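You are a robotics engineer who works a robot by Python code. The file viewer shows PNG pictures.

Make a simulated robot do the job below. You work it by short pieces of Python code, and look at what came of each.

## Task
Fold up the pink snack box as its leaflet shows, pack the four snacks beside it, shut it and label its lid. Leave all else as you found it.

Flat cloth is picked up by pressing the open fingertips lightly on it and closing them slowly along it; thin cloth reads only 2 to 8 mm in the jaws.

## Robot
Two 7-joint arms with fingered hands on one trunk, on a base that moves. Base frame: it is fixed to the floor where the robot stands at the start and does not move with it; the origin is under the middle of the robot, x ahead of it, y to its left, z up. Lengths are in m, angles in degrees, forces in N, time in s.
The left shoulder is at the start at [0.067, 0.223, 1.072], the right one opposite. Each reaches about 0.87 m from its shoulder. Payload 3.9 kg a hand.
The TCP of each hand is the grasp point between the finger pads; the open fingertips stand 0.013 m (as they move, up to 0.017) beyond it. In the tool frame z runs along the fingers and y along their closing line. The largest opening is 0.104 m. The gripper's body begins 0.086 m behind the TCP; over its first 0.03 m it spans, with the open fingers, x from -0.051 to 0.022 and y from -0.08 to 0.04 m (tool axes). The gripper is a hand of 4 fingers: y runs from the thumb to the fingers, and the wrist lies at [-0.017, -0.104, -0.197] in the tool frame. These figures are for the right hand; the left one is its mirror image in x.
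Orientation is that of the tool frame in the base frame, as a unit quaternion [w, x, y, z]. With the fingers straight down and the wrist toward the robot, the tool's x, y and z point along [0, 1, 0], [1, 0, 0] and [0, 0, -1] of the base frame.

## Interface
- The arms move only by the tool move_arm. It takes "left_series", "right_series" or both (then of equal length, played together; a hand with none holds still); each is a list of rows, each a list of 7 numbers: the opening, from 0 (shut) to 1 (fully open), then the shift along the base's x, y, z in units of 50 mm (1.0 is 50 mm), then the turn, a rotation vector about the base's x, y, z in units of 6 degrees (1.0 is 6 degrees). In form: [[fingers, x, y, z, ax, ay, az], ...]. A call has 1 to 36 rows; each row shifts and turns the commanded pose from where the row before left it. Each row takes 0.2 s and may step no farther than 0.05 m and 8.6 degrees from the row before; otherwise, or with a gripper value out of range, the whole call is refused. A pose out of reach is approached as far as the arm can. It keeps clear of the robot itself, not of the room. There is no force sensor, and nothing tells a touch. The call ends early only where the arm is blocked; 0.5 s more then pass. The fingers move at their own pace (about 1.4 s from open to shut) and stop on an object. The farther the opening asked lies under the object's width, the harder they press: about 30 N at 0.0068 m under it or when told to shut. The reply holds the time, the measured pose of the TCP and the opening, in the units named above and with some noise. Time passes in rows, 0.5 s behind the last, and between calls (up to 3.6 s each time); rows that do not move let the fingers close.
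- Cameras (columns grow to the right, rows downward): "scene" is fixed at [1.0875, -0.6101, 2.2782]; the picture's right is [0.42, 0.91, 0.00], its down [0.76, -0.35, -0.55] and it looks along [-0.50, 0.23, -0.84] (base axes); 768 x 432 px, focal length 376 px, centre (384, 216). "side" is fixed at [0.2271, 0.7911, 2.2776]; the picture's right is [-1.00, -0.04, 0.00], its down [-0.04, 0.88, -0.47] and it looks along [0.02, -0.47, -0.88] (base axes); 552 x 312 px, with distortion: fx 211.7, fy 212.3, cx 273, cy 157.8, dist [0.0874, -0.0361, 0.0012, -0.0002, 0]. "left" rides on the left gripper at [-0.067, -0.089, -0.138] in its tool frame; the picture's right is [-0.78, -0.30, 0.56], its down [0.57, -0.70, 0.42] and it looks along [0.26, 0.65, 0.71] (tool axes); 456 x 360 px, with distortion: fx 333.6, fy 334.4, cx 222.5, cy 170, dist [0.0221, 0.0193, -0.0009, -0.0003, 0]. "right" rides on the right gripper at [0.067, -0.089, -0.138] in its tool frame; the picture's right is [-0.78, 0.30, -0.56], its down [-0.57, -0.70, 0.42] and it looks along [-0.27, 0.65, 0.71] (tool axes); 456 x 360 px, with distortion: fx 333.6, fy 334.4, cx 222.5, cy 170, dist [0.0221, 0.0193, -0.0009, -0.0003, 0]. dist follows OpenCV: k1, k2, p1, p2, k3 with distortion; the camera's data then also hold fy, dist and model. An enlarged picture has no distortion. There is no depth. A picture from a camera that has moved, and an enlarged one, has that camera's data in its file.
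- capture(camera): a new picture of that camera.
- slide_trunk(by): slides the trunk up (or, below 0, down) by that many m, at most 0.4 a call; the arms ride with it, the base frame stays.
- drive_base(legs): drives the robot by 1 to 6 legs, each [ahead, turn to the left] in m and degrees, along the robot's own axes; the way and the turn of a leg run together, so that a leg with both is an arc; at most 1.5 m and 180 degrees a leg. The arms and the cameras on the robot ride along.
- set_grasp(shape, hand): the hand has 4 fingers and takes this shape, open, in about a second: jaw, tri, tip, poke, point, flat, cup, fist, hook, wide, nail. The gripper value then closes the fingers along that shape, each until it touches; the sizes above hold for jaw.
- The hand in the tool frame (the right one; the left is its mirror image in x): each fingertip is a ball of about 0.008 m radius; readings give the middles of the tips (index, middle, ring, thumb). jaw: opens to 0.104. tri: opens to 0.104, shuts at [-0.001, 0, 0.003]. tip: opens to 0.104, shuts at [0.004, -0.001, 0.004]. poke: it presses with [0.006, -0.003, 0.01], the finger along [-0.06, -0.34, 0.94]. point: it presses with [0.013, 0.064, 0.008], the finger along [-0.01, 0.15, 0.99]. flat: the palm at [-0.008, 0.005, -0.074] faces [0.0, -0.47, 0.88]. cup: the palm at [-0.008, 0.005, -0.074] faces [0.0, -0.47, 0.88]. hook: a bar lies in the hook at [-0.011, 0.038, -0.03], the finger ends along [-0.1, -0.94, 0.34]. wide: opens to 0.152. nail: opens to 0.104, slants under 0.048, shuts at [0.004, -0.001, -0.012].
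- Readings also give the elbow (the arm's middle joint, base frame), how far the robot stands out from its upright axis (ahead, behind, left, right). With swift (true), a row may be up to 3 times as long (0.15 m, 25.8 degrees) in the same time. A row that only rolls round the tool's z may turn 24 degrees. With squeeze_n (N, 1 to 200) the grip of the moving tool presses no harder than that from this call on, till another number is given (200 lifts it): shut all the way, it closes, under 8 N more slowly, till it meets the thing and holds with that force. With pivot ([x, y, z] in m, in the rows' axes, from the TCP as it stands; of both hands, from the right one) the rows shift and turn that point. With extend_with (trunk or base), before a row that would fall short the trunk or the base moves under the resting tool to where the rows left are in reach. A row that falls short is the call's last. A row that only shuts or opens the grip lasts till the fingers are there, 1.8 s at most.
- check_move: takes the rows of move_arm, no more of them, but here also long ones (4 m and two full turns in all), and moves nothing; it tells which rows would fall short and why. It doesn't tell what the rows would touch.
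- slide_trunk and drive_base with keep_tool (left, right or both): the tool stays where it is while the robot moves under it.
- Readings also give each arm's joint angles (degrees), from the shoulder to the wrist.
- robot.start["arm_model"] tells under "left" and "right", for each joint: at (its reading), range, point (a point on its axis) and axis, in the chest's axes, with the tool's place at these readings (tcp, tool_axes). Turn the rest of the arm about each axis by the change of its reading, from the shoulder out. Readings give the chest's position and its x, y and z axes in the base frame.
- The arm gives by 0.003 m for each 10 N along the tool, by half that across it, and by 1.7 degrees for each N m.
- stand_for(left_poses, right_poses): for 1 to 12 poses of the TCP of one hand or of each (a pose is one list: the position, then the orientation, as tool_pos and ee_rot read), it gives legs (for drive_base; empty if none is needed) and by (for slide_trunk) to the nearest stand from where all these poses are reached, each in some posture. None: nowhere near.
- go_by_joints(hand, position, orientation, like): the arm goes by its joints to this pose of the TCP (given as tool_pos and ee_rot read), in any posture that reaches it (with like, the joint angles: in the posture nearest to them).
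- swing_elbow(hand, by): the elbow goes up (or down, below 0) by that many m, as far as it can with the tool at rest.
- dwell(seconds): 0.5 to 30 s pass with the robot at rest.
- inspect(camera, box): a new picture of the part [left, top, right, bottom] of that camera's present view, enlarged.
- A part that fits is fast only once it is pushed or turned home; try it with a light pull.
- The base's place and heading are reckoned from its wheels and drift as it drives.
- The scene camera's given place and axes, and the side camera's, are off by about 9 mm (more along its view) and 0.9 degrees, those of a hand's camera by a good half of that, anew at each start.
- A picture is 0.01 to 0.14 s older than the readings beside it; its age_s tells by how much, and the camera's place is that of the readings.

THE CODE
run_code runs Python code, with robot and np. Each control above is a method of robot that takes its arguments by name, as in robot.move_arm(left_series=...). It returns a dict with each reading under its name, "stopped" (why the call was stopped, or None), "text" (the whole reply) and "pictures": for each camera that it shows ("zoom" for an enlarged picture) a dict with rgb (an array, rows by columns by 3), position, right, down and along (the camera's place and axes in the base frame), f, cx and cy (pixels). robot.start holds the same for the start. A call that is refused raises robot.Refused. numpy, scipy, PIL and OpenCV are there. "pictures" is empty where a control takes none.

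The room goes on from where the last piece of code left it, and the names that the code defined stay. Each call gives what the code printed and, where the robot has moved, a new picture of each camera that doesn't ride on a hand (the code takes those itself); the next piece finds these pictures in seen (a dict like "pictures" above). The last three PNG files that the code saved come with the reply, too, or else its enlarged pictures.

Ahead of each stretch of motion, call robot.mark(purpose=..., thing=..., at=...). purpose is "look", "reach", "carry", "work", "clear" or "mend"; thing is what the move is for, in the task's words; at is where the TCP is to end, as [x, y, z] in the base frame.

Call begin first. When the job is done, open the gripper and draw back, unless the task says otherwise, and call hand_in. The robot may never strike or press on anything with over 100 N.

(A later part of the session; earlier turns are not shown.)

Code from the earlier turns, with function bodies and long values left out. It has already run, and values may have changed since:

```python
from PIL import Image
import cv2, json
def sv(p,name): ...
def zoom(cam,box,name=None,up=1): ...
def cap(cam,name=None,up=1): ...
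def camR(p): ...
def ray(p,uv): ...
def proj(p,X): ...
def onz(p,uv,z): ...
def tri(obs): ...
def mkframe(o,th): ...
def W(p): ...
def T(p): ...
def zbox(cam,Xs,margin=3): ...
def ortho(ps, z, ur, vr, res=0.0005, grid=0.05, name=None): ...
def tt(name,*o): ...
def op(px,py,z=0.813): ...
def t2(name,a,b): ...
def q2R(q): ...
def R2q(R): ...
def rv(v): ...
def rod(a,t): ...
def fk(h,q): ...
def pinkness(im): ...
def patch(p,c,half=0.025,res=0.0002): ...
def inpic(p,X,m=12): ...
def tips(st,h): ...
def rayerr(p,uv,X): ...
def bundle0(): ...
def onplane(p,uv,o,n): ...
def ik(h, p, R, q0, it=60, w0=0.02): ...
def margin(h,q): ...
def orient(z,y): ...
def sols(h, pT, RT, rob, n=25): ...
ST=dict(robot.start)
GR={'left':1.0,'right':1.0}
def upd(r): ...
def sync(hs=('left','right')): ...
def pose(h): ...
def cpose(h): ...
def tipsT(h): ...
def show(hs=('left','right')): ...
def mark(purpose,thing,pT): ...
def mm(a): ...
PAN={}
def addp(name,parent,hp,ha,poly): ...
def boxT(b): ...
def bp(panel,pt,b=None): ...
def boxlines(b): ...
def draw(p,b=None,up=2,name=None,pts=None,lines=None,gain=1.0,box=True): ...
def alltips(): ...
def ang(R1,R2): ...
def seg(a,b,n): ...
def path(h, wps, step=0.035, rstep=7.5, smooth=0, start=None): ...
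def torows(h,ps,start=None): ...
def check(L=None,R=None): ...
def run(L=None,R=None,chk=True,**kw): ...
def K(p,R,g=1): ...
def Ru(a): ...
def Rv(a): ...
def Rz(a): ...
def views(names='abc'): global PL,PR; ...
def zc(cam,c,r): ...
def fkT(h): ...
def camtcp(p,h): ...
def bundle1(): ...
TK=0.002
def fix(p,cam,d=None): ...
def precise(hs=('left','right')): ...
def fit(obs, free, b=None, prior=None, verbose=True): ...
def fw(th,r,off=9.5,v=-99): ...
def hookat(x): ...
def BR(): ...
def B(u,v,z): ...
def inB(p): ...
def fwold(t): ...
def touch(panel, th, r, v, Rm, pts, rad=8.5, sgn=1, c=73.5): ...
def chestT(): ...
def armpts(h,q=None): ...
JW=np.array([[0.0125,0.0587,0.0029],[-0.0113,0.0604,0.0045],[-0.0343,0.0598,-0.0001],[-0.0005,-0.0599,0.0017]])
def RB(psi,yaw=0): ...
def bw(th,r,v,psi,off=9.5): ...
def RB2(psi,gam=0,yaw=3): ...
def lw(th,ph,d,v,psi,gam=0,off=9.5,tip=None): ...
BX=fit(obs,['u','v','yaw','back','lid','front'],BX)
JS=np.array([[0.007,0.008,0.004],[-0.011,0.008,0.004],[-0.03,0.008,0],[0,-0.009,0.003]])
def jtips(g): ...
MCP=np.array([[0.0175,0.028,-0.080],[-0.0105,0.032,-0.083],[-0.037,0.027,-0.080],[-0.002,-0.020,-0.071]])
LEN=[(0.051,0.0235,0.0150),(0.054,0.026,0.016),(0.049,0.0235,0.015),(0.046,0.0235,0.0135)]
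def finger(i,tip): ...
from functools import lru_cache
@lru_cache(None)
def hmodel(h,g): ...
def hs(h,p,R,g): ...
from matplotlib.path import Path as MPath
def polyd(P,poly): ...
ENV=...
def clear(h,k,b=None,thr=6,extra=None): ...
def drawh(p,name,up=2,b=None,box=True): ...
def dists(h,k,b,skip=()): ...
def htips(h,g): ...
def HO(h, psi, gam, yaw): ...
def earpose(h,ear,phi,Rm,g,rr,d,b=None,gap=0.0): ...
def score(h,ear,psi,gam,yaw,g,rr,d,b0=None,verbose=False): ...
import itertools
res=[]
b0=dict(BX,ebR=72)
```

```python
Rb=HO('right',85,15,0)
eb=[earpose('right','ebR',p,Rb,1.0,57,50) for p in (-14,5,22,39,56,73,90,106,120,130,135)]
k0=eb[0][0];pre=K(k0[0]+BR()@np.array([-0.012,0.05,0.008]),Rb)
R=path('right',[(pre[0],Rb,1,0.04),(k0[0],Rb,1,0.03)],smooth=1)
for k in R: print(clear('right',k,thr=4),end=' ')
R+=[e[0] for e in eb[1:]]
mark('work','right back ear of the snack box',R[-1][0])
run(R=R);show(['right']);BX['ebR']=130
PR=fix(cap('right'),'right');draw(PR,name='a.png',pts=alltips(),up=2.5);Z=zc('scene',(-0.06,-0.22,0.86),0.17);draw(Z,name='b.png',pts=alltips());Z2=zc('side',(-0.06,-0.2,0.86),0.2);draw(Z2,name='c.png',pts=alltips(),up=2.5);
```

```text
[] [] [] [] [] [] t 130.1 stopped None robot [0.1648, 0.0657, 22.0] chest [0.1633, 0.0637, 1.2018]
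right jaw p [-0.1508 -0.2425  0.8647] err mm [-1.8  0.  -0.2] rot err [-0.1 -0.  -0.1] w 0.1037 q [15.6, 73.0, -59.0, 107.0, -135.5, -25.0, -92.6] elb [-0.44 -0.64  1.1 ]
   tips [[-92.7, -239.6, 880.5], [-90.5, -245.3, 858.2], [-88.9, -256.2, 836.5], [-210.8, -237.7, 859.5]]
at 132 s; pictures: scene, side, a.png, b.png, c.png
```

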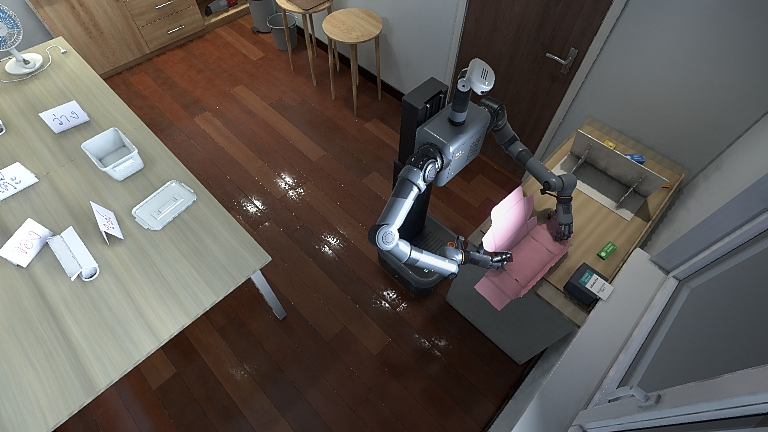

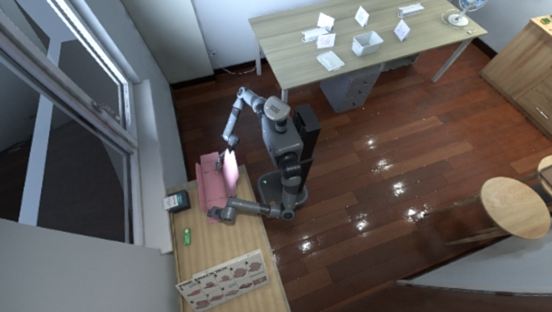

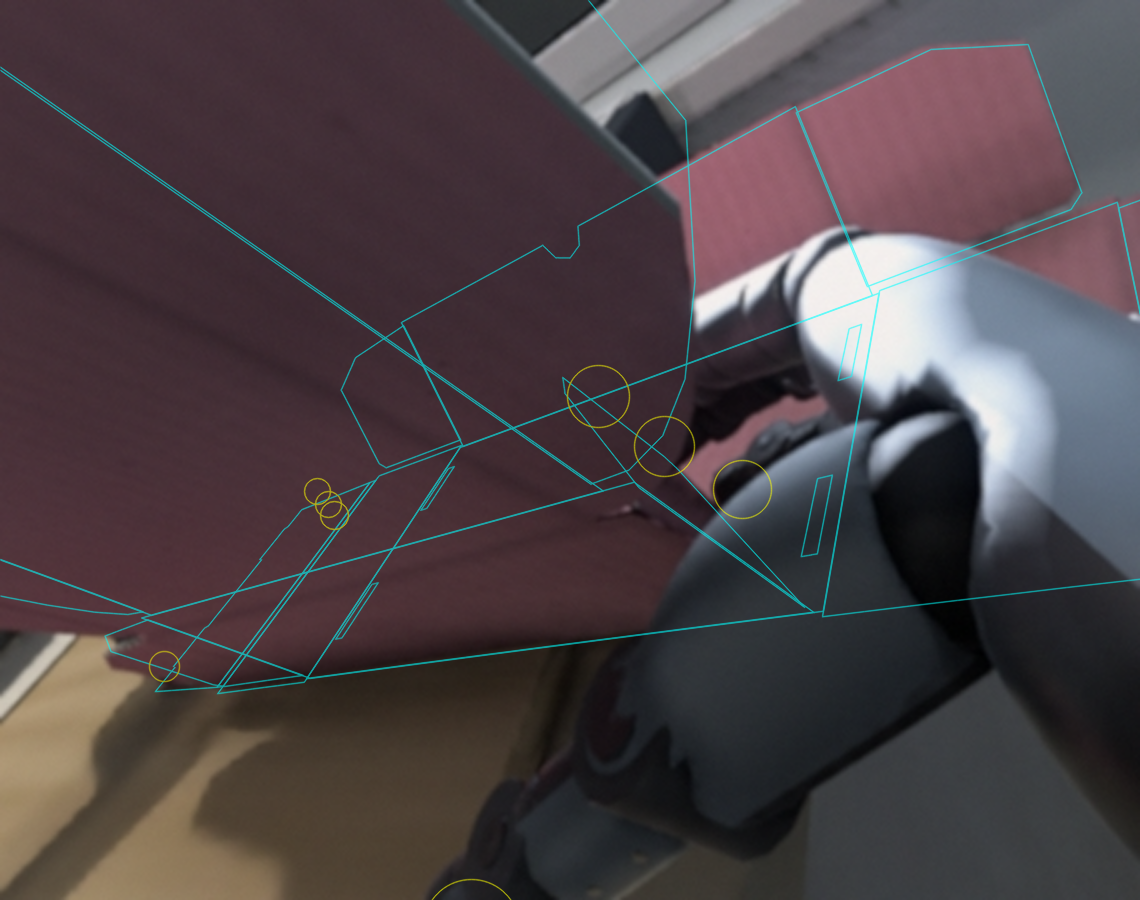

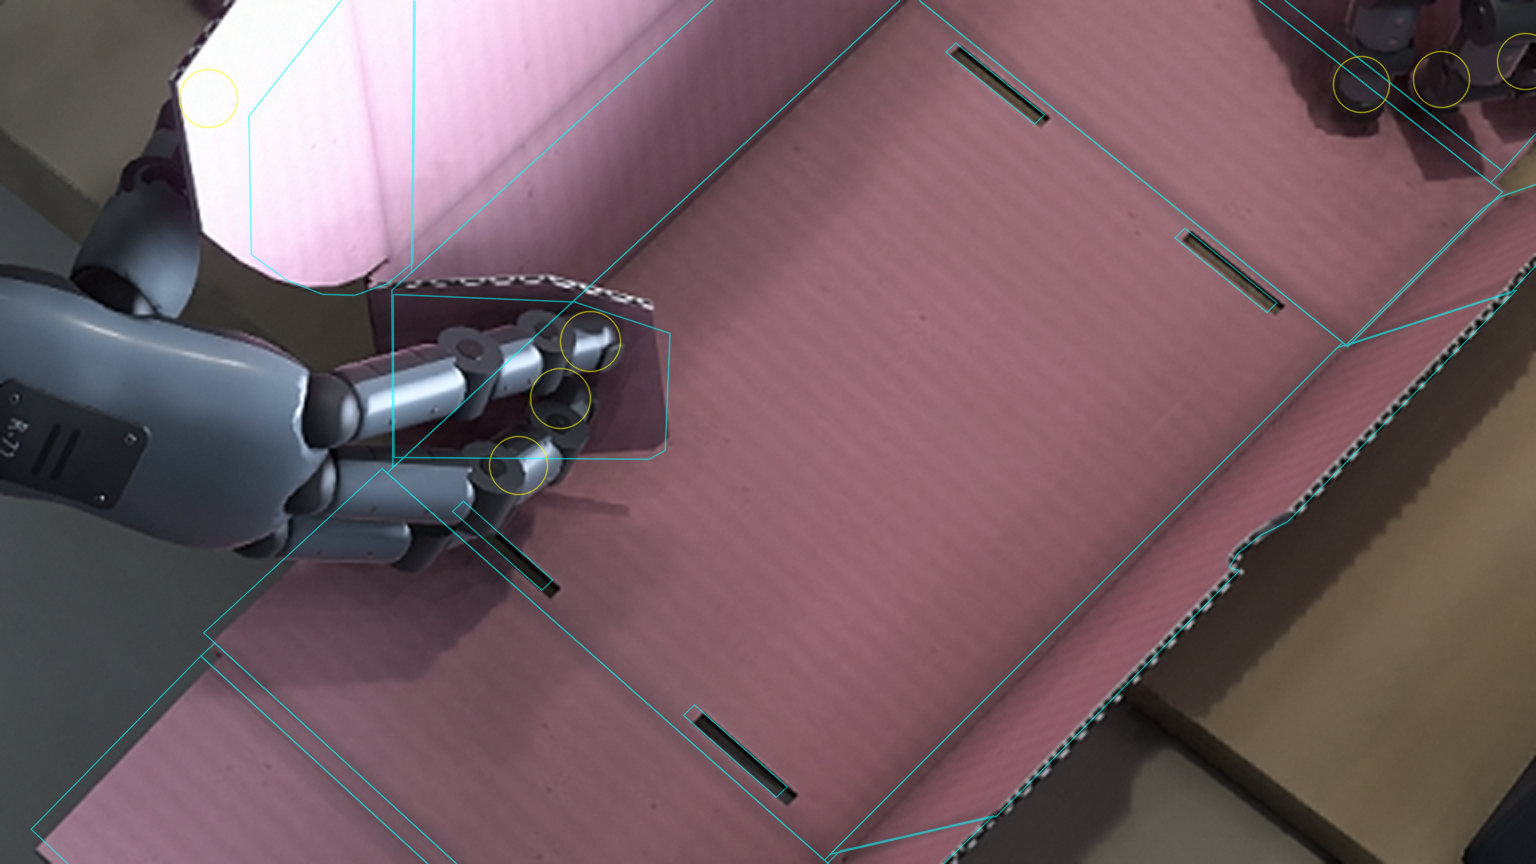

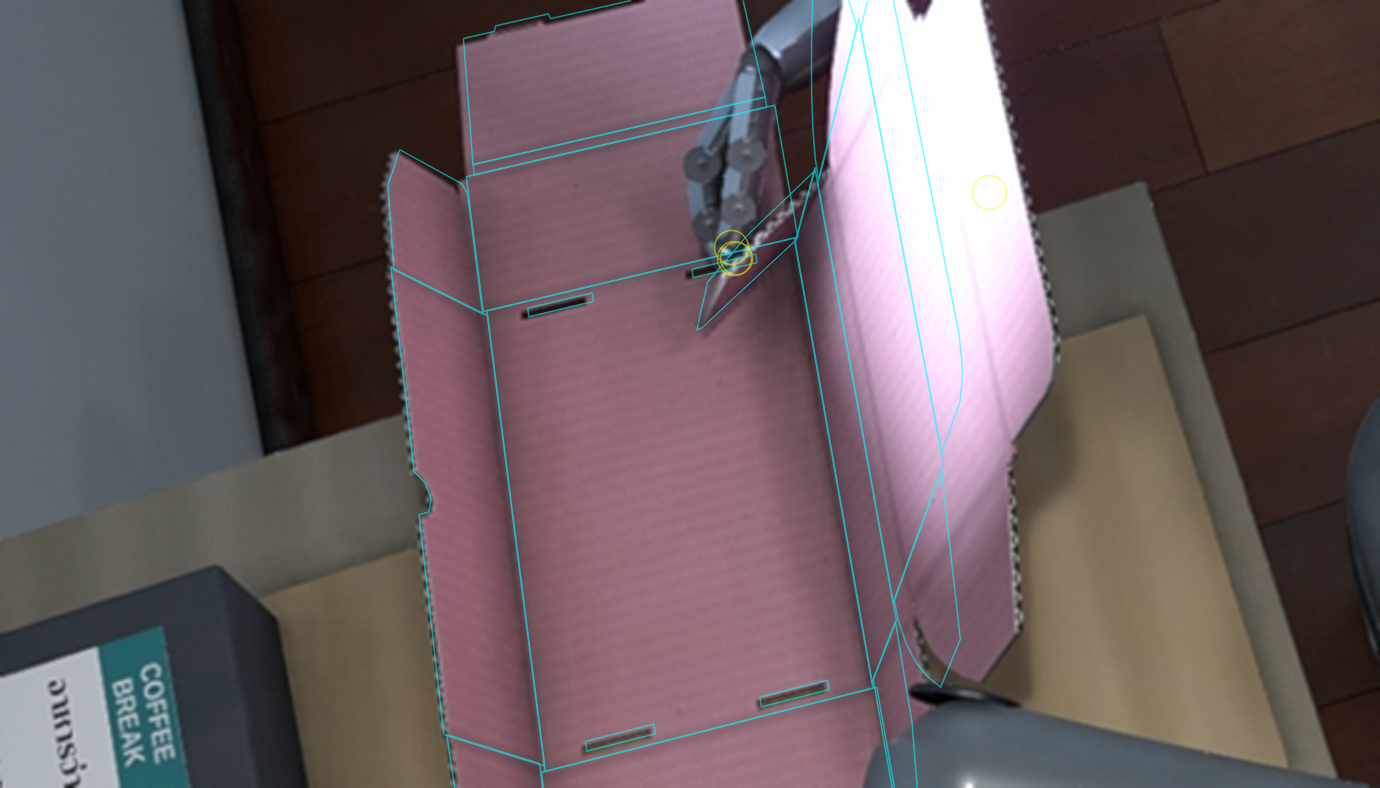

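```python
p0=cpose('right')[0]
R=[K(p0+BR()@np.array([-0.002,0.005,0]),Rb)]*2+[earpose('right','ebR',p,Rb,1.0,57,52)[0] for p in (118,98,78)]
b0=dict(BX,ebR=72);Rf=HO('right',112,18,0)
ef=[earpose('right','efR',p,Rf,0.4,57,50,b0) for p in (-16,4,22,39,56,73,90,106,120,131,139,141,141)]
R2=path('right',[(B(-55,-185,52),HO('right',95,16,0),0.7),(B(30,-208,50),HO('right',106,18,0),0.45),(B(88,-203,48),Rf,0.4),ef[0][0]],step=0.032,smooth=1,start=R[-1])
for k in R2: print(inB(k[0]).round(0),clear('right',k,b0,thr=6))
R+=R2
mark('work','right front ear of the snack box',ef[-1][0][0])
R+=[e[0] for e in ef[1:]]
ok=check(R=R);print(len(R))
```

```text
[ -87. -155.   53.] []
[ -71. -170.   53.] []
[ -52. -183.   52.] []
[ -27. -193.   51.] ['inR/ringtip 6']
[   2. -200.   51.] ['inR/ringtip 4']
[  30. -205.   50.] ['inR/ring2 3']
[  59. -206.   49.] ['inR/ringtip 4']
[  81. -196.   48.] []
[  87. -174.   48.] []
[  87. -145.   49.] []
every row is in reach
27
at 132 s; pictures: scene, side
```

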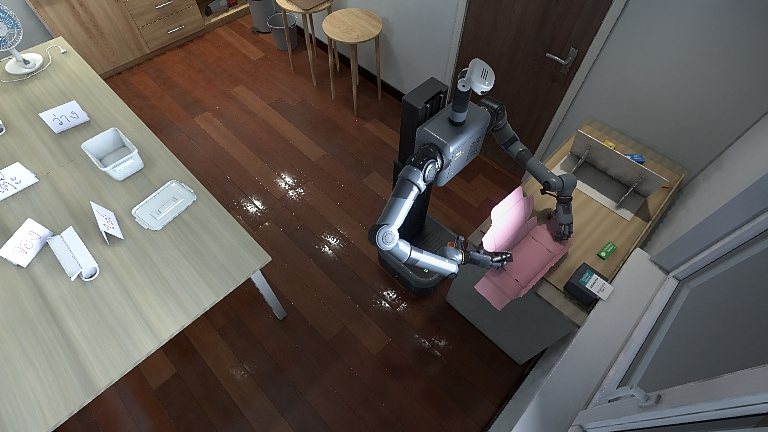

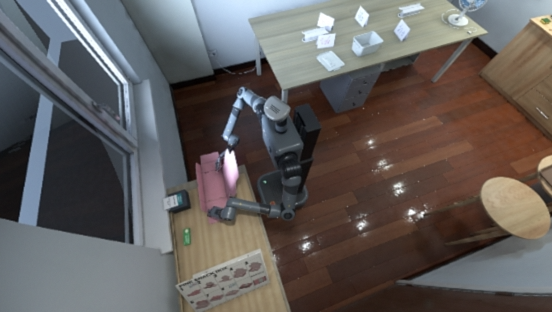

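```python
R=R[:5]+[K(k[0]+[0,0,0.008 if 1<i<8 else 0.003*(i in(1,8))],k[1],k[2]) for i,k in enumerate(R2)]+[e[0] for e in ef[1:]]
run(R=R);show(['right']);BX.update(ebR=72,efR=132);print(ST['right_fingertips'])
PR=fix(cap('right'),'right');draw(PR,name='a.png',pts=alltips(),up=2.5);Z=zc('scene',(-0.03,-0.22,0.86),0.17);draw(Z,name='b.png',pts=alltips());Z2=zc('side',(-0.04,-0.2,0.86),0.2);draw(Z2,name='c.png',pts=alltips(),up=2.5);
```

```text
t 139.9 stopped None robot [0.1648, 0.0657, 22.0] chest [0.1629, 0.0654, 1.1999]
right jaw p [-0.0148 -0.2438  0.8832] err mm [-1.4  0.5  0.1] rot err [ 0.  -0.2 -0.2] w 0.0404 q [64.4, 70.5, -94.4, 96.1, -131.0, -8.6, -50.6] elb [-0.31 -0.6   1.19]
   tips [[13.4, -241.7, 880.2], [7.8, -248.2, 862.2], [-0.7, -257.4, 844.8], [-42.3, -236.4, 893.2]]
[[0.009, 0.0265, 0.0052], [-0.0108, 0.029, 0.0041], [-0.0318, 0.0291, 0.0001], [-0.0001, -0.0301, 0.0018]]
at 142 s; pictures: scene, side, a.png, b.png, c.png
```

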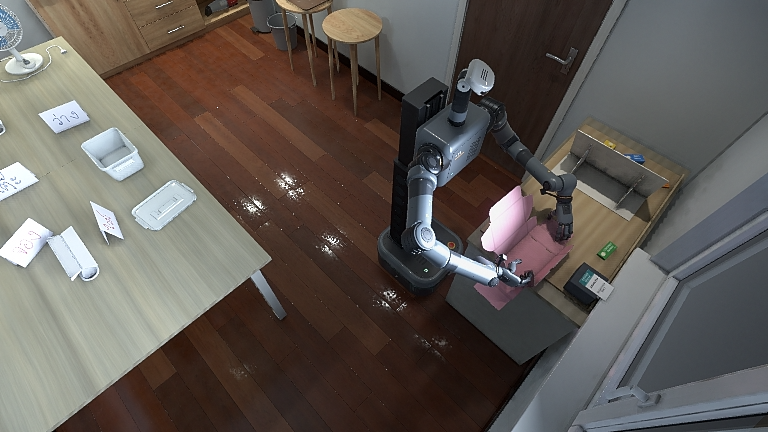

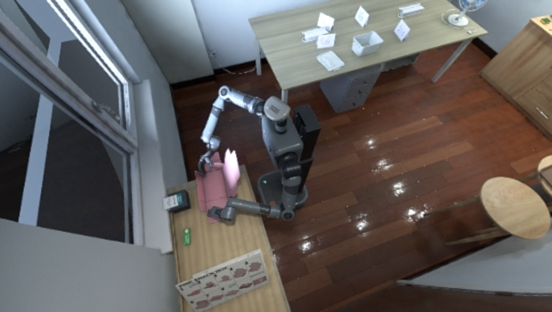

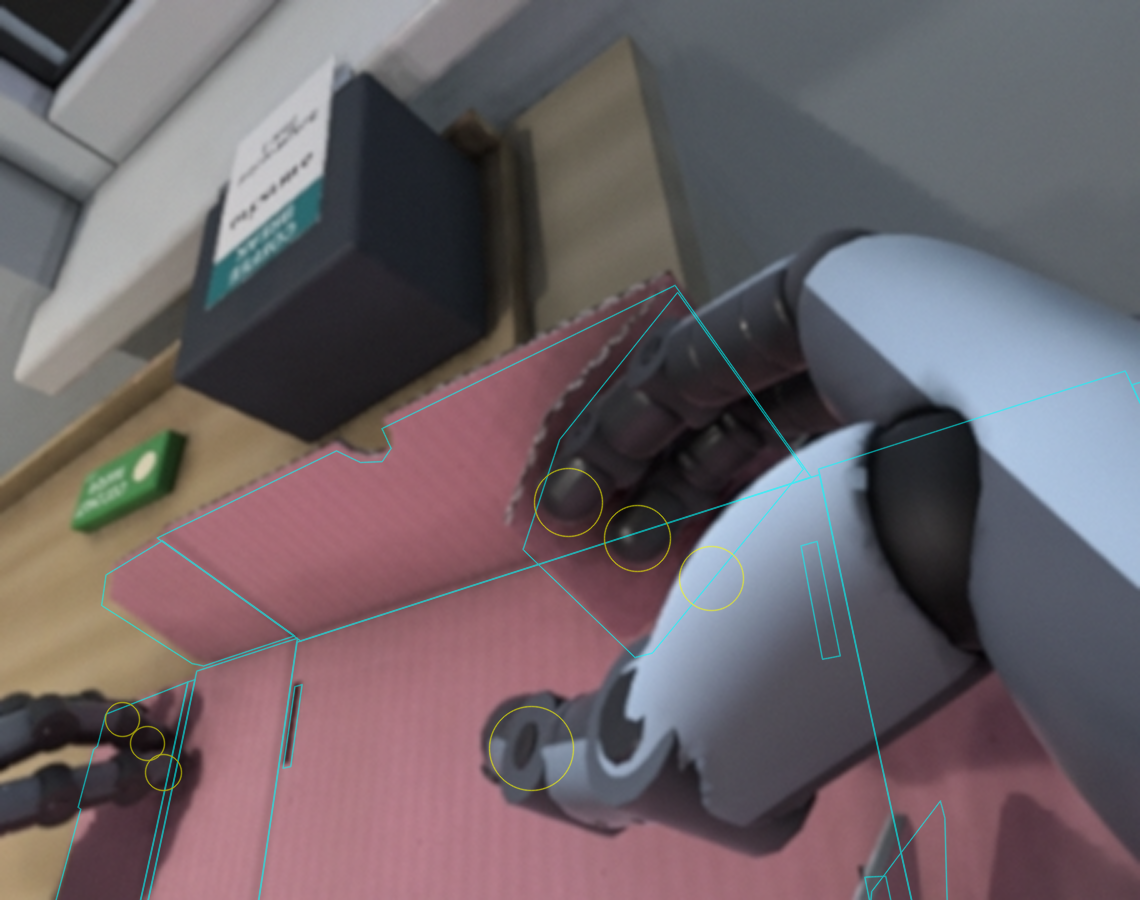

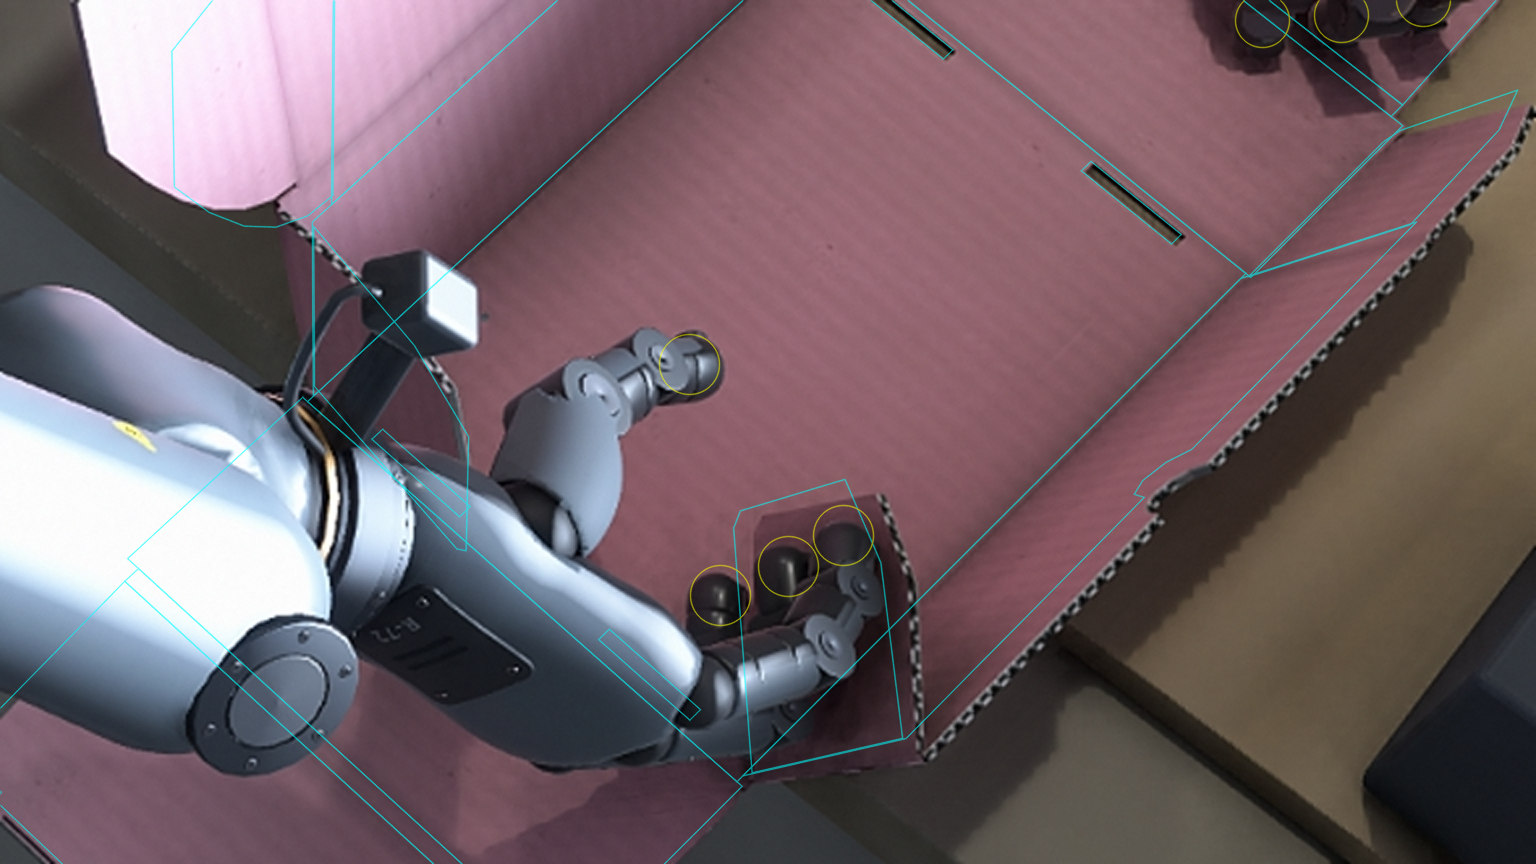

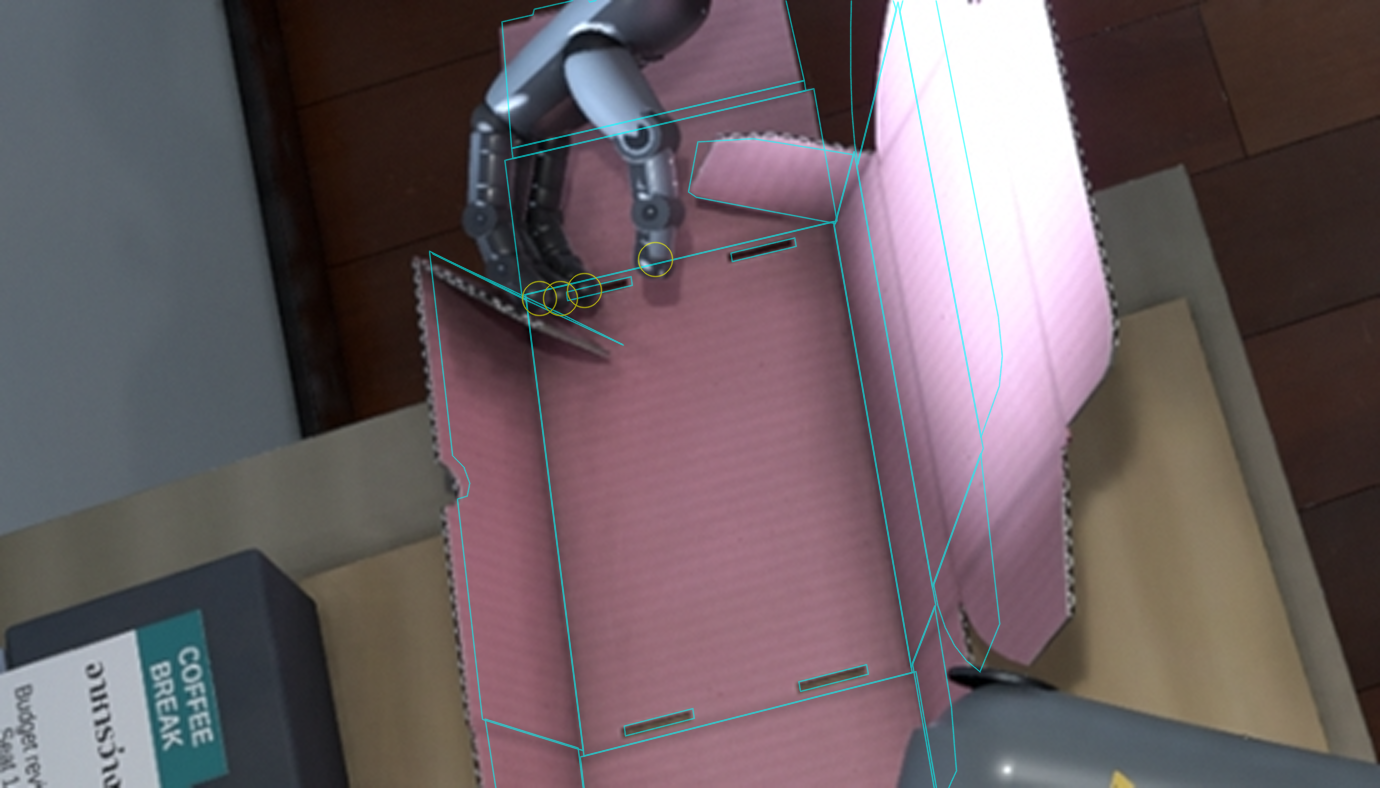

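```python
import time
views()
show()
```

```text
t 139.9 stopped None robot [0.1648, 0.0657, 22.0] chest [0.1629, 0.0654, 1.1999]
left jaw p [-0.0281  0.0613  0.8259] err mm [ 1.4 -1.1 10.1] rot err [ 0.5 -0.2 -0.2] w 0.0893 q [8.0, 33.9, -16.5, 110.1, 42.4, -66.8, -10.6] elb [-0.44  0.23  0.96]
   tips [[11.0, 16.7, 824.0], [26.3, 33.8, 824.1], [40.4, 52.3, 828.0], [-72.9, 95.4, 822.8]]
right jaw p [-0.0148 -0.2438  0.8832] err mm [-1.4  0.5  0.1] rot err [ 0.  -0.2 -0.2] w 0.0404 q [64.4, 70.5, -94.4, 96.1, -131.0, -8.6, -50.6] elb [-0.31 -0.6   1.19]
   tips [[13.4, -241.7, 880.2], [7.8, -248.2, 862.2], [-0.7, -257.4, 844.8], [-42.3, -236.4, 893.2]]
at 144 s; pictures: a.png, b.png
```

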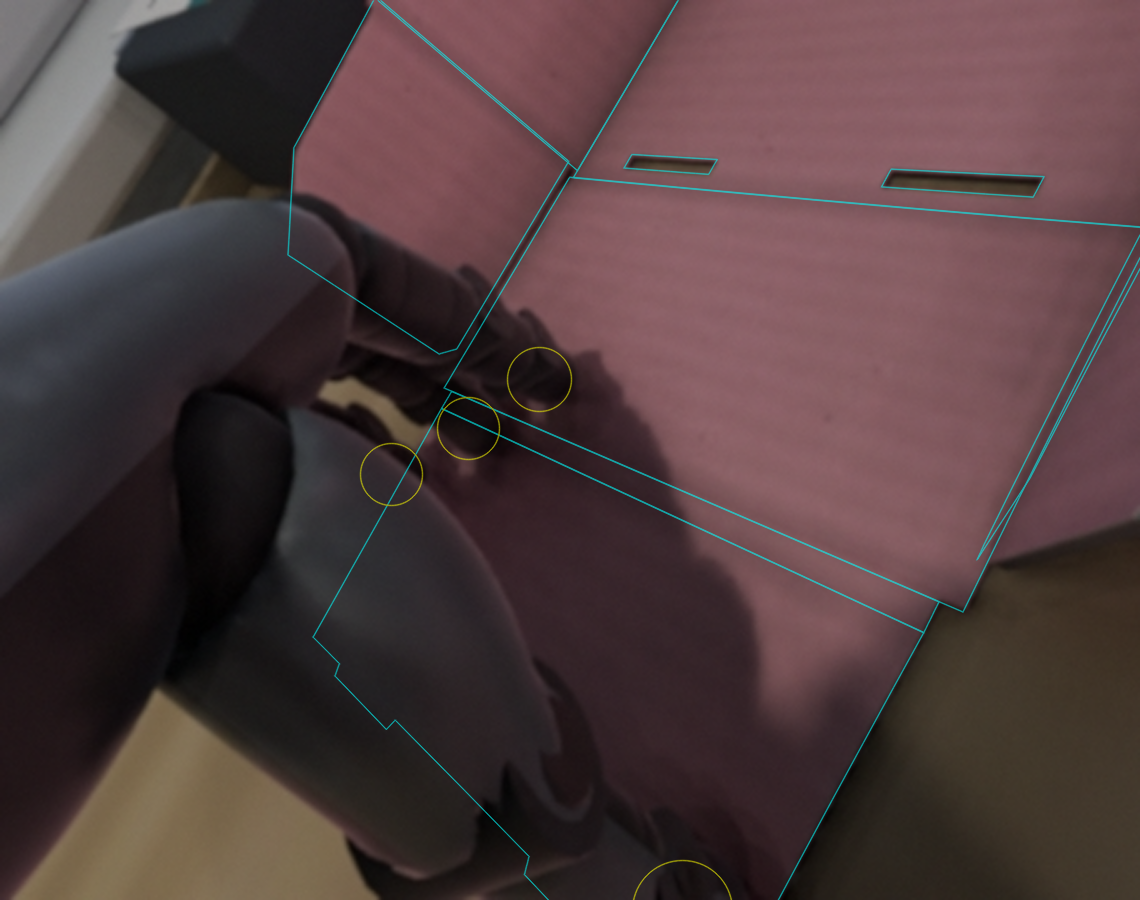

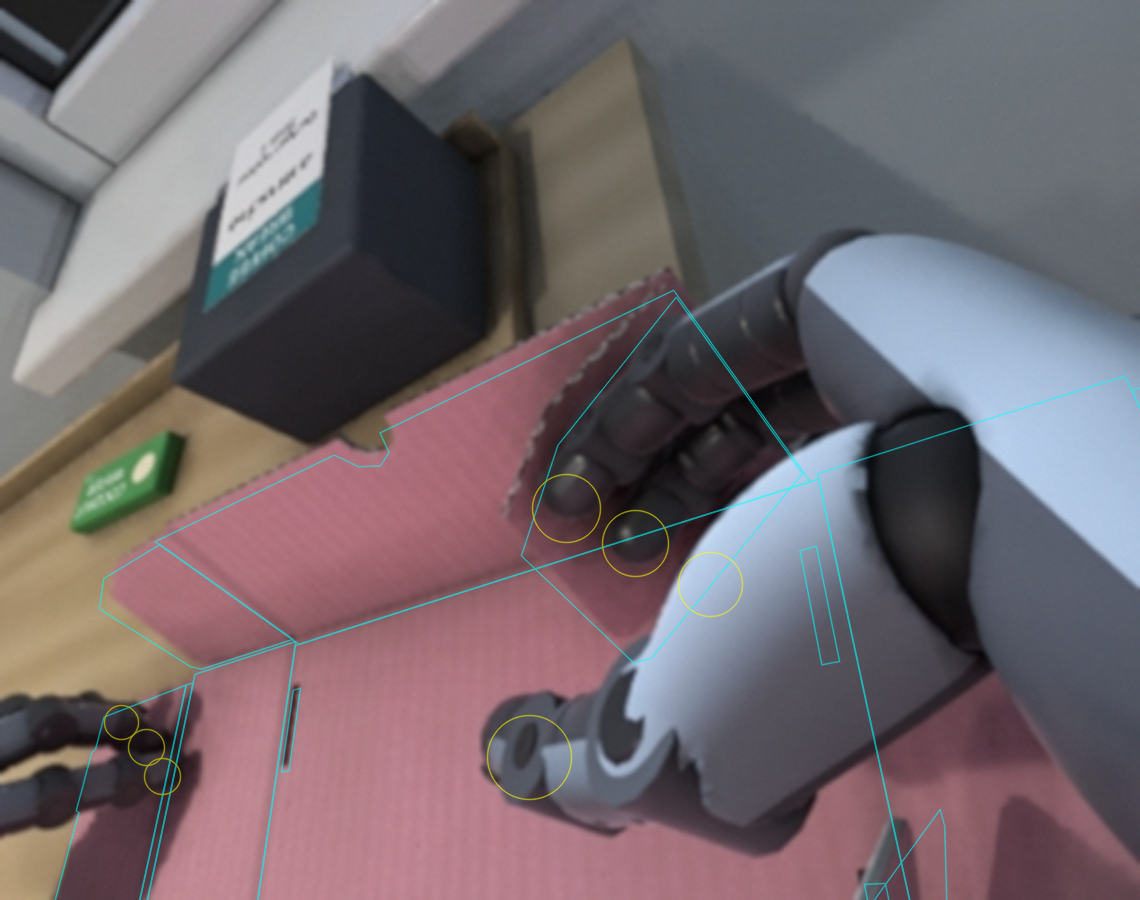

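```python
ps=zc('scene',(-0.05,-0.12,0.85),0.28);pd=zc('side',(-0.05,-0.12,0.85),0.28)
draw(ps,name='a.png',up=1.3,gain=1.3);draw(pd,name='b.png',up=1.5,gain=1.3)
```

```text
at 146 s; pictures: a.png, b.png
```

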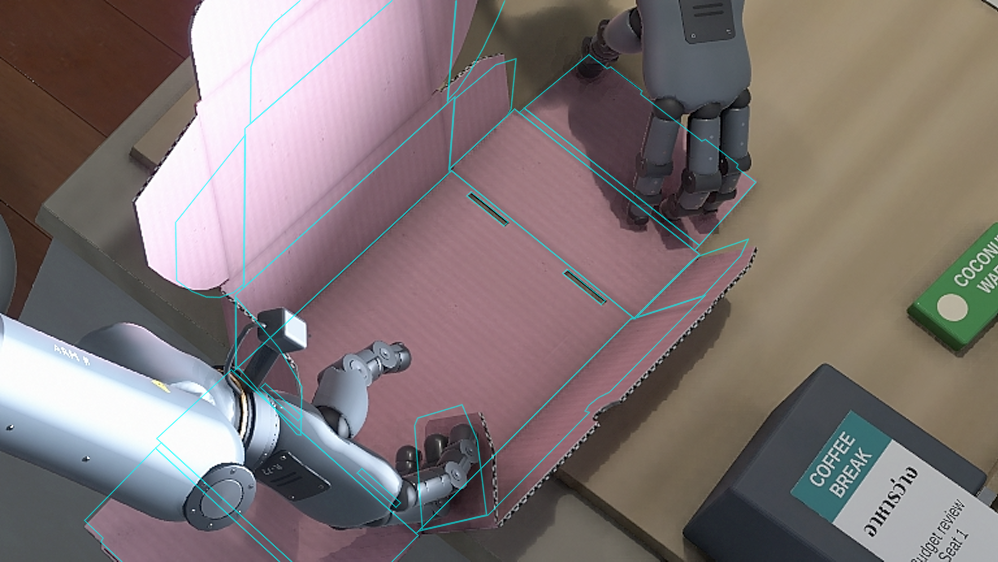

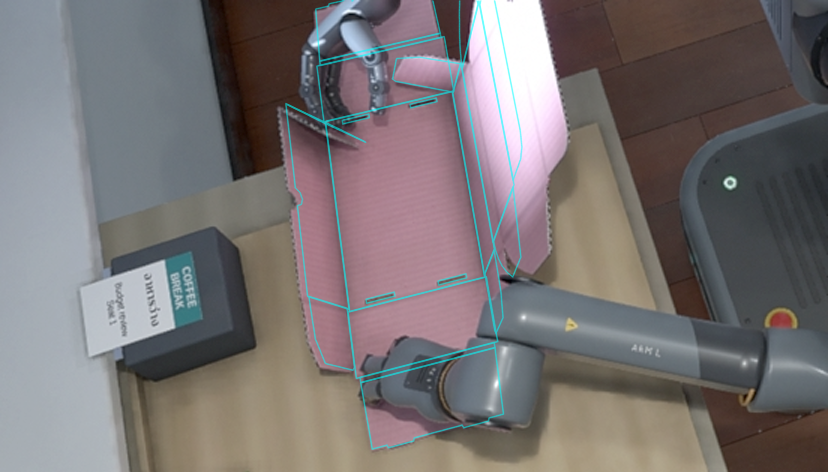

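```python
obs=[(ps,'front',(146.5,-113),(498,527),1.3),(ps,'back',(-146.7,113),(437,92),1.3),(ps,'back',(-146.7,-113),(222,290),1.3),(ps,'efR',(129,-182),(482,413),1.3),(ps,'ebL',(-129,182),(502,55),1.3),(pd,'front',(146.5,-113),(279,107),1.5)]
b=fit(obs,['front','back','efR','ebL'])
draw(ps,b,name='a.png',up=1.3,gain=1.3);draw(pd,b,name='b.png',up=1.5,gain=1.3);draw(PR,b,name='c.png',up=2.5,gain=1.3)
```

```text
{'front': np.float64(63.6), 'back': np.float64(62.5), 'efR': np.float64(135.8), 'ebL': np.float64(-1.2)} res mm [0.4 2.5 1.9 0.1 1.4 1. ]
at 146 s; pictures: a.png, b.png, c.png
```

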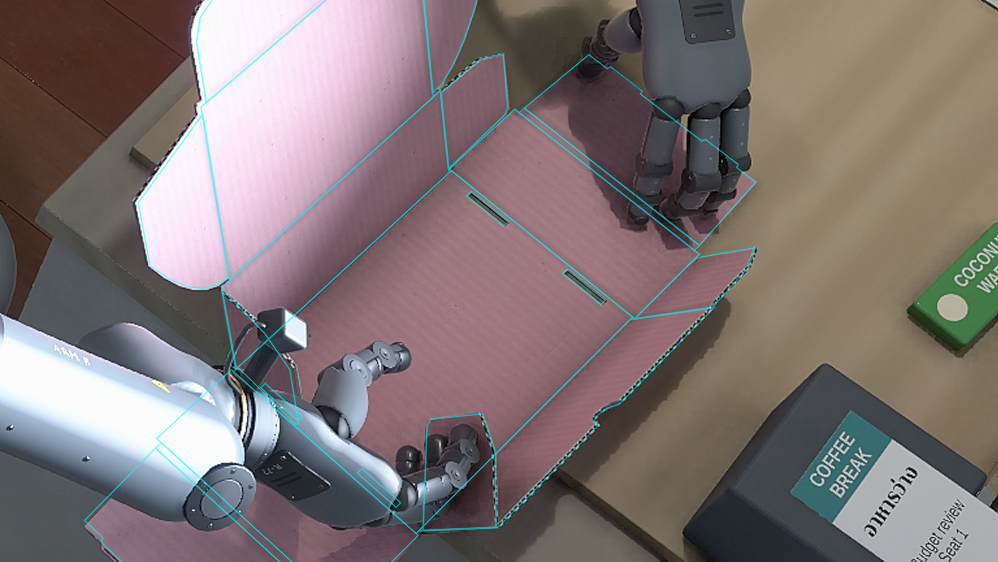

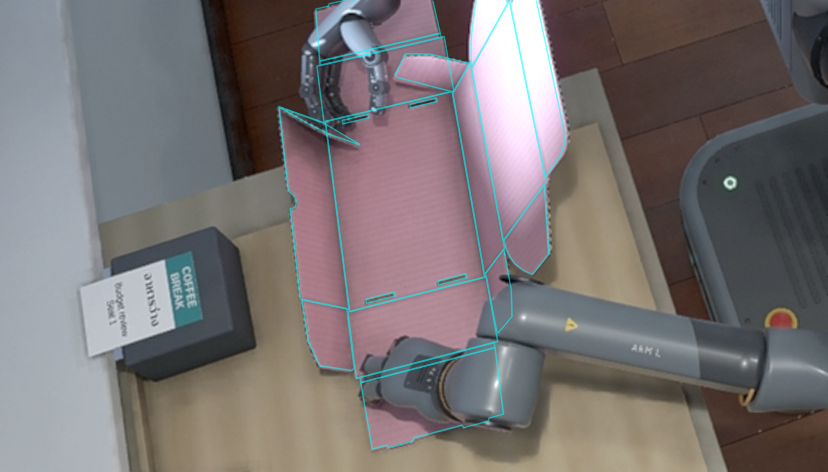

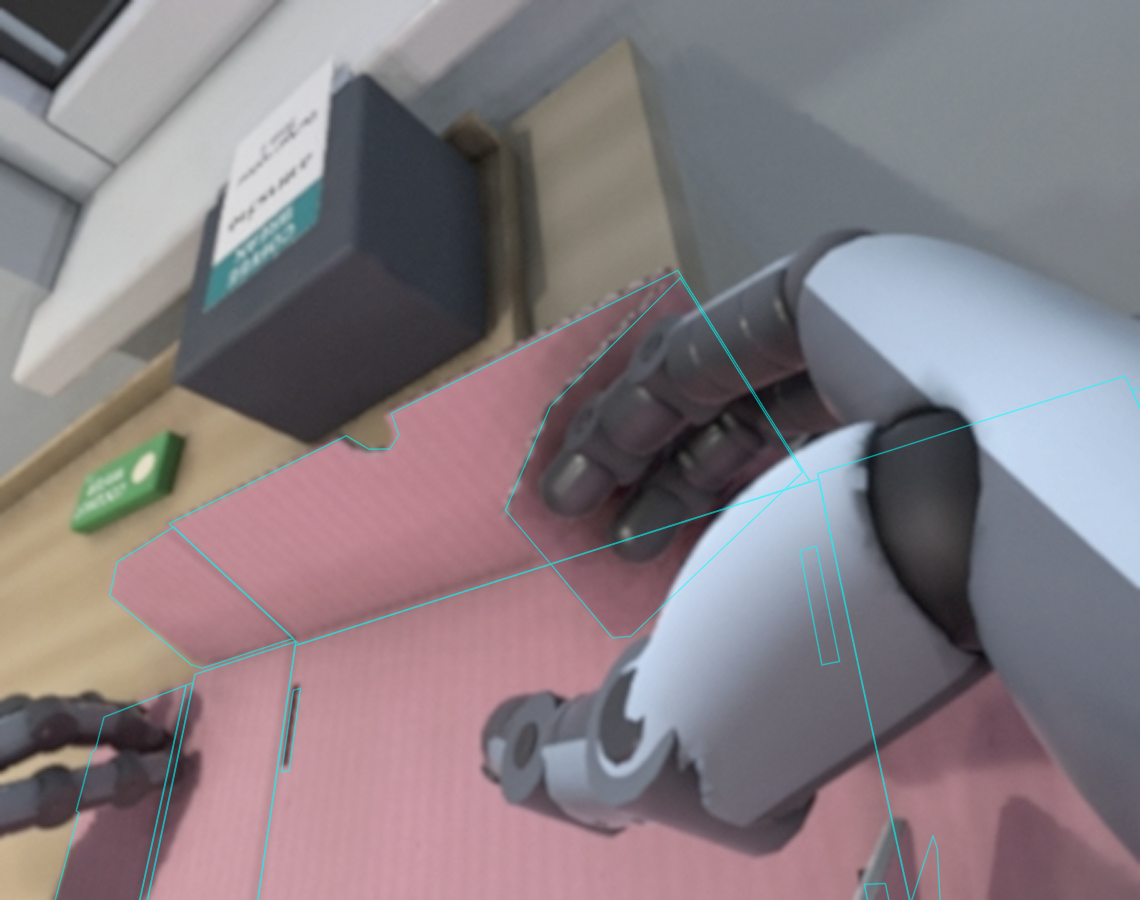

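```python
Rf=cpose('right')[1]
b71=dict(BX)
ks=[earpose('right','efR',ph,Rf,0.4,57,50,b71)[0] for ph in (141,128,112,96,80,64)]
print(np.round((ks[0][0]-cpose('right')[0])*1000,1))
bn=dict(b,ebL=0,efR=72)
for k in ks[1:]: print(np.round(inB(k[0])),clear('right',k,bn,4))
mark('clear','right front ear of the pink snack box',ks[-1][0])
ok=run(R=ks[1:]);show(('right',))
ps=zc('scene',(-0.05,-0.12,0.85),0.28);pd=zc('side',(-0.05,-0.12,0.85),0.28);PR=fix(cap('right'),'right')
draw(ps,bn,name='a.png',up=1.3,gain=1.3);draw(pd,bn,name='b.png',up=1.5,gain=1.3);draw(PR,bn,name='c.png',up=2.5,gain=1.3,pts=alltips())
```

```text
[-0.  0.  0.]
[ 20. -92.  72.] ['efR/ring1 -8']
[  15. -105.   73.] ['efR/idx1 -8']
[  14. -119.   73.] ['efR/idx2 -10']
[  17. -133.   72.] ['efR/idxtip -9']
[  24. -146.   70.] []
t 147.8 stopped None robot [0.1648, 0.0657, 22.0] chest [0.1631, 0.0655, 1.1999]
right jaw p [-0.0216 -0.3069  0.8832] err mm [-1.4  0.4 -0.5] rot err [-0.   0.1 -0.2] w 0.0414 q [69.9, 76.4, -103.8, 95.3, -136.9, -17.2, -42.9] elb [-0.33 -0.61  1.22]
   tips [[8.0, -306.6, 880.1], [0.9, -311.3, 862.1], [-7.6, -320.5, 844.8], [-49.0, -299.4, 893.3]]
at 148 s; pictures: scene, side, a.png, b.png, c.png
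```

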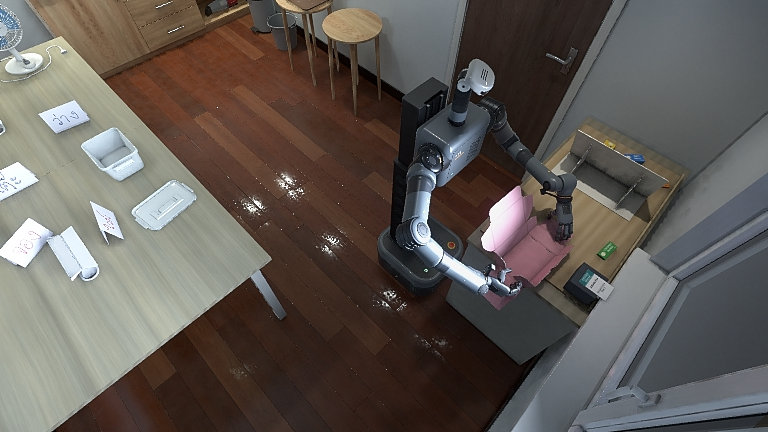

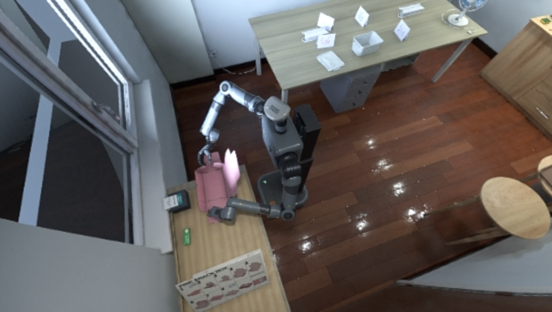

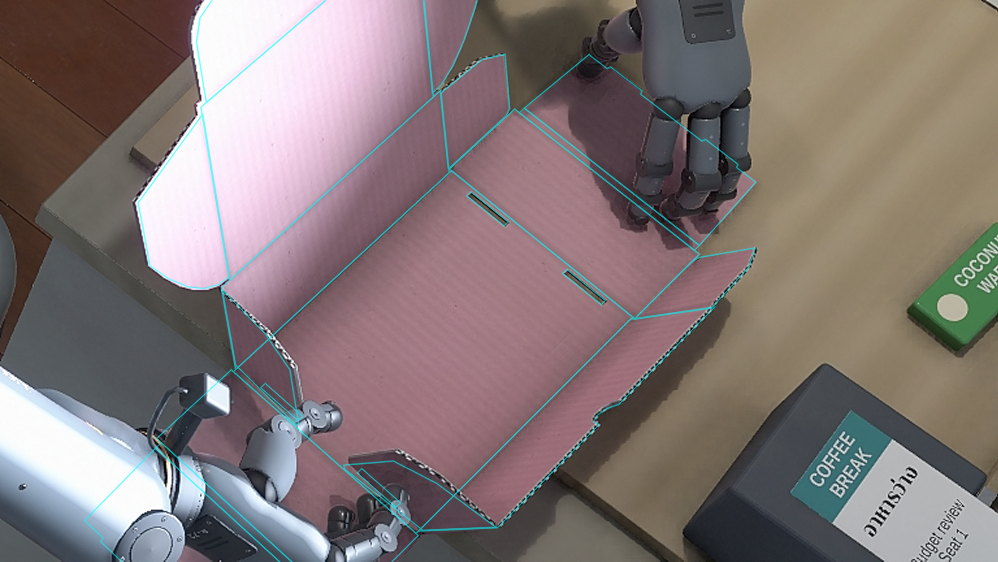

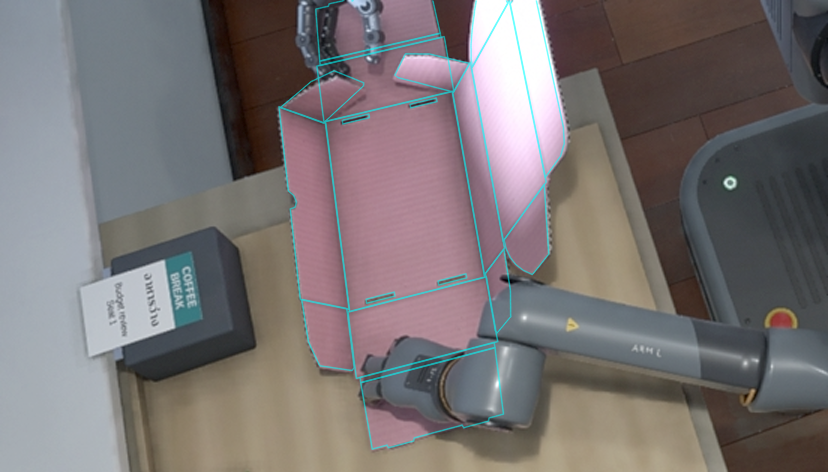

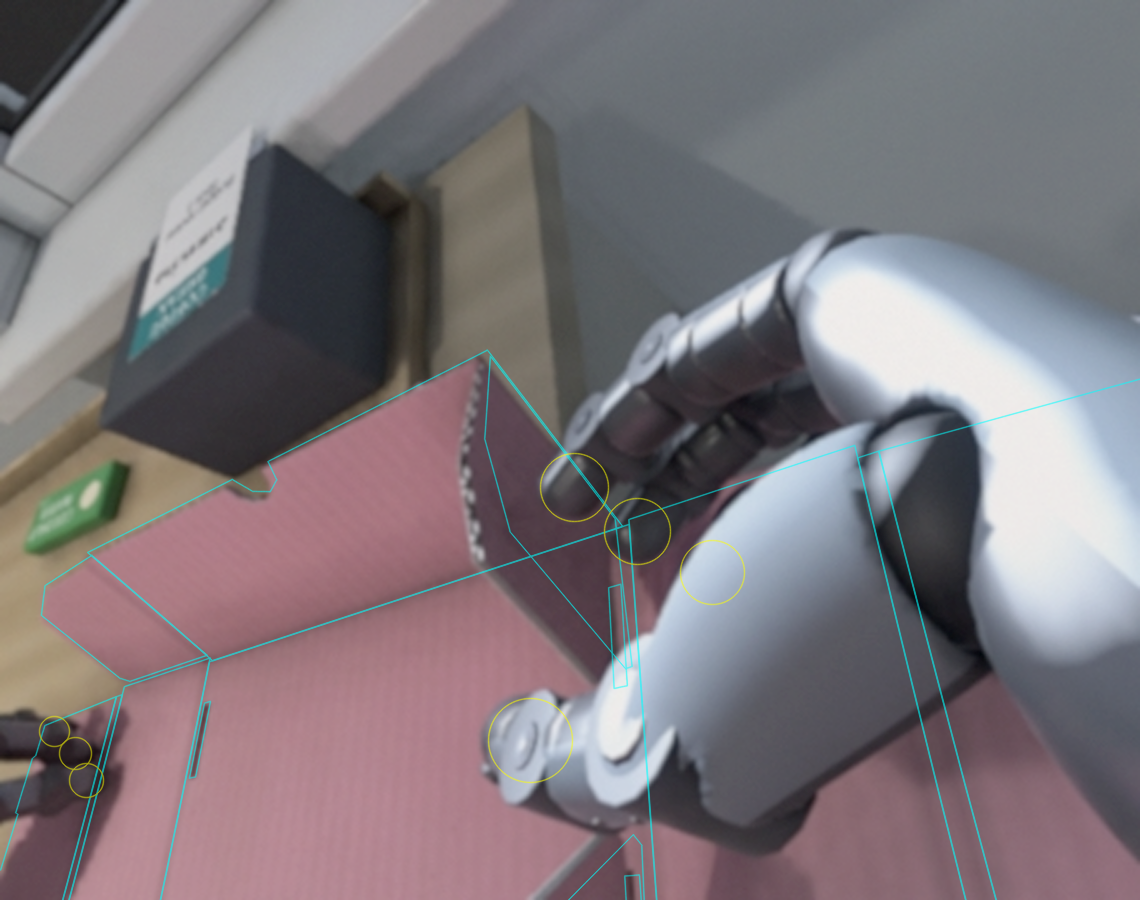

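```python
obs=[(ps,'front',(146.5,-113),(498,527),1.3),(ps,'efR',(129,-182),(400,451),1.3),(ps,'efR',(81,-182),(350,456),1.3),(PR,'efR',(129,-182),(478,560),2.5),(PR,'front',(146.5,-113),(487,353),2.5)]
BX=fit(obs,['front','efR'],dict(bn));print(BX)
# push pose search
def pushpose(psi,gam,g,u0,z0,b,gap=0):
    Rm=HO('right',psi,gam,0);lo,hi=-200,-100
    for _ in range(14):
        v=(lo+hi)/2;k=K(B(u0,v,z0),Rm,g);D,N=dists('right',k,b);m=min(D['efR'].min(),D['ebR'].min())
        if m>gap: lo=v
        else: hi=v
    return k,v,D['efR'].min(),N[D['efR'].argmin()],D['ebR'].min(),N[D['ebR'].argmin()]
for psi in (90,100,112):
  for yw in (0,):
    for g in (0.8,1):
        r=pushpose(psi,18,g,0,66,BX);print(psi,g,r[1:],clear('right',r[0],BX,8))
```

```text
{'front': np.float64(64.1), 'efR': np.float64(78.9)} res mm [0.8 1.5 1.4 2.1 0.7]
{'u': -0.0325, 'v': -0.1602, 'yaw': -4.5, 'z': 0.8135, 'roll': 0.0, 'pitch': 0.0, 'front': np.float64(64.0866579696421), 'back': np.float64(62.505650876785985), 'lid': 0.5, 'tuck': 0.0, 'efL': 0.0, 'ebL': 0, 'sideL': 0.0, 'topL': 0.0, 'inL': 0.0, 'dustL': 0.0, 'efR': np.float64(78.9363875971007), 'ebR': 72, 'sideR': 0.0, 'topR': 0.0, 'inR': 0.0, 'dustR': 0.0}
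90 0.8 (-140.313720703125, np.float64(1.2593039327866766), 'idxtip', np.float64(0.0037169852378044974), 'thumbtip') ['efR/idxtip 1', 'ebR/thumbtip 0']
90 1 (-137.469482421875, np.float64(-0.003555939367401277), 'idxtip', np.float64(0.35584868021089433), 'thumbtip') ['efR/idxtip -0', 'ebR/thumbtip 0']
100 0.8 (-144.415283203125, np.float64(8.795180678453542), 'idxtip', np.float64(0.0050802791640445), 'thumbtip') ['ebR/thumbtip 0']
100 1 (-142.034912109375, np.float64(8.674786540225996), 'idxtip', np.float64(0.0007194064798122027), 'thumbtip') ['ebR/thumbtip 0']
112 0.8 (-148.687744140625, np.float64(16.89012008526892), 'idxtip', np.float64(0.001186871163201715), 'thumbtip') ['ebR/thumbtip 0']
112 1 (-144.683837890625, np.float64(15.91845440156732), 'idxtip', np.float64(0.0010480398803516464), 'thumbtip') ['ebR/thumbtip 0', 'sideR/ringtip 5']
at 148 s; pictures: none, as the robot has not moved
```

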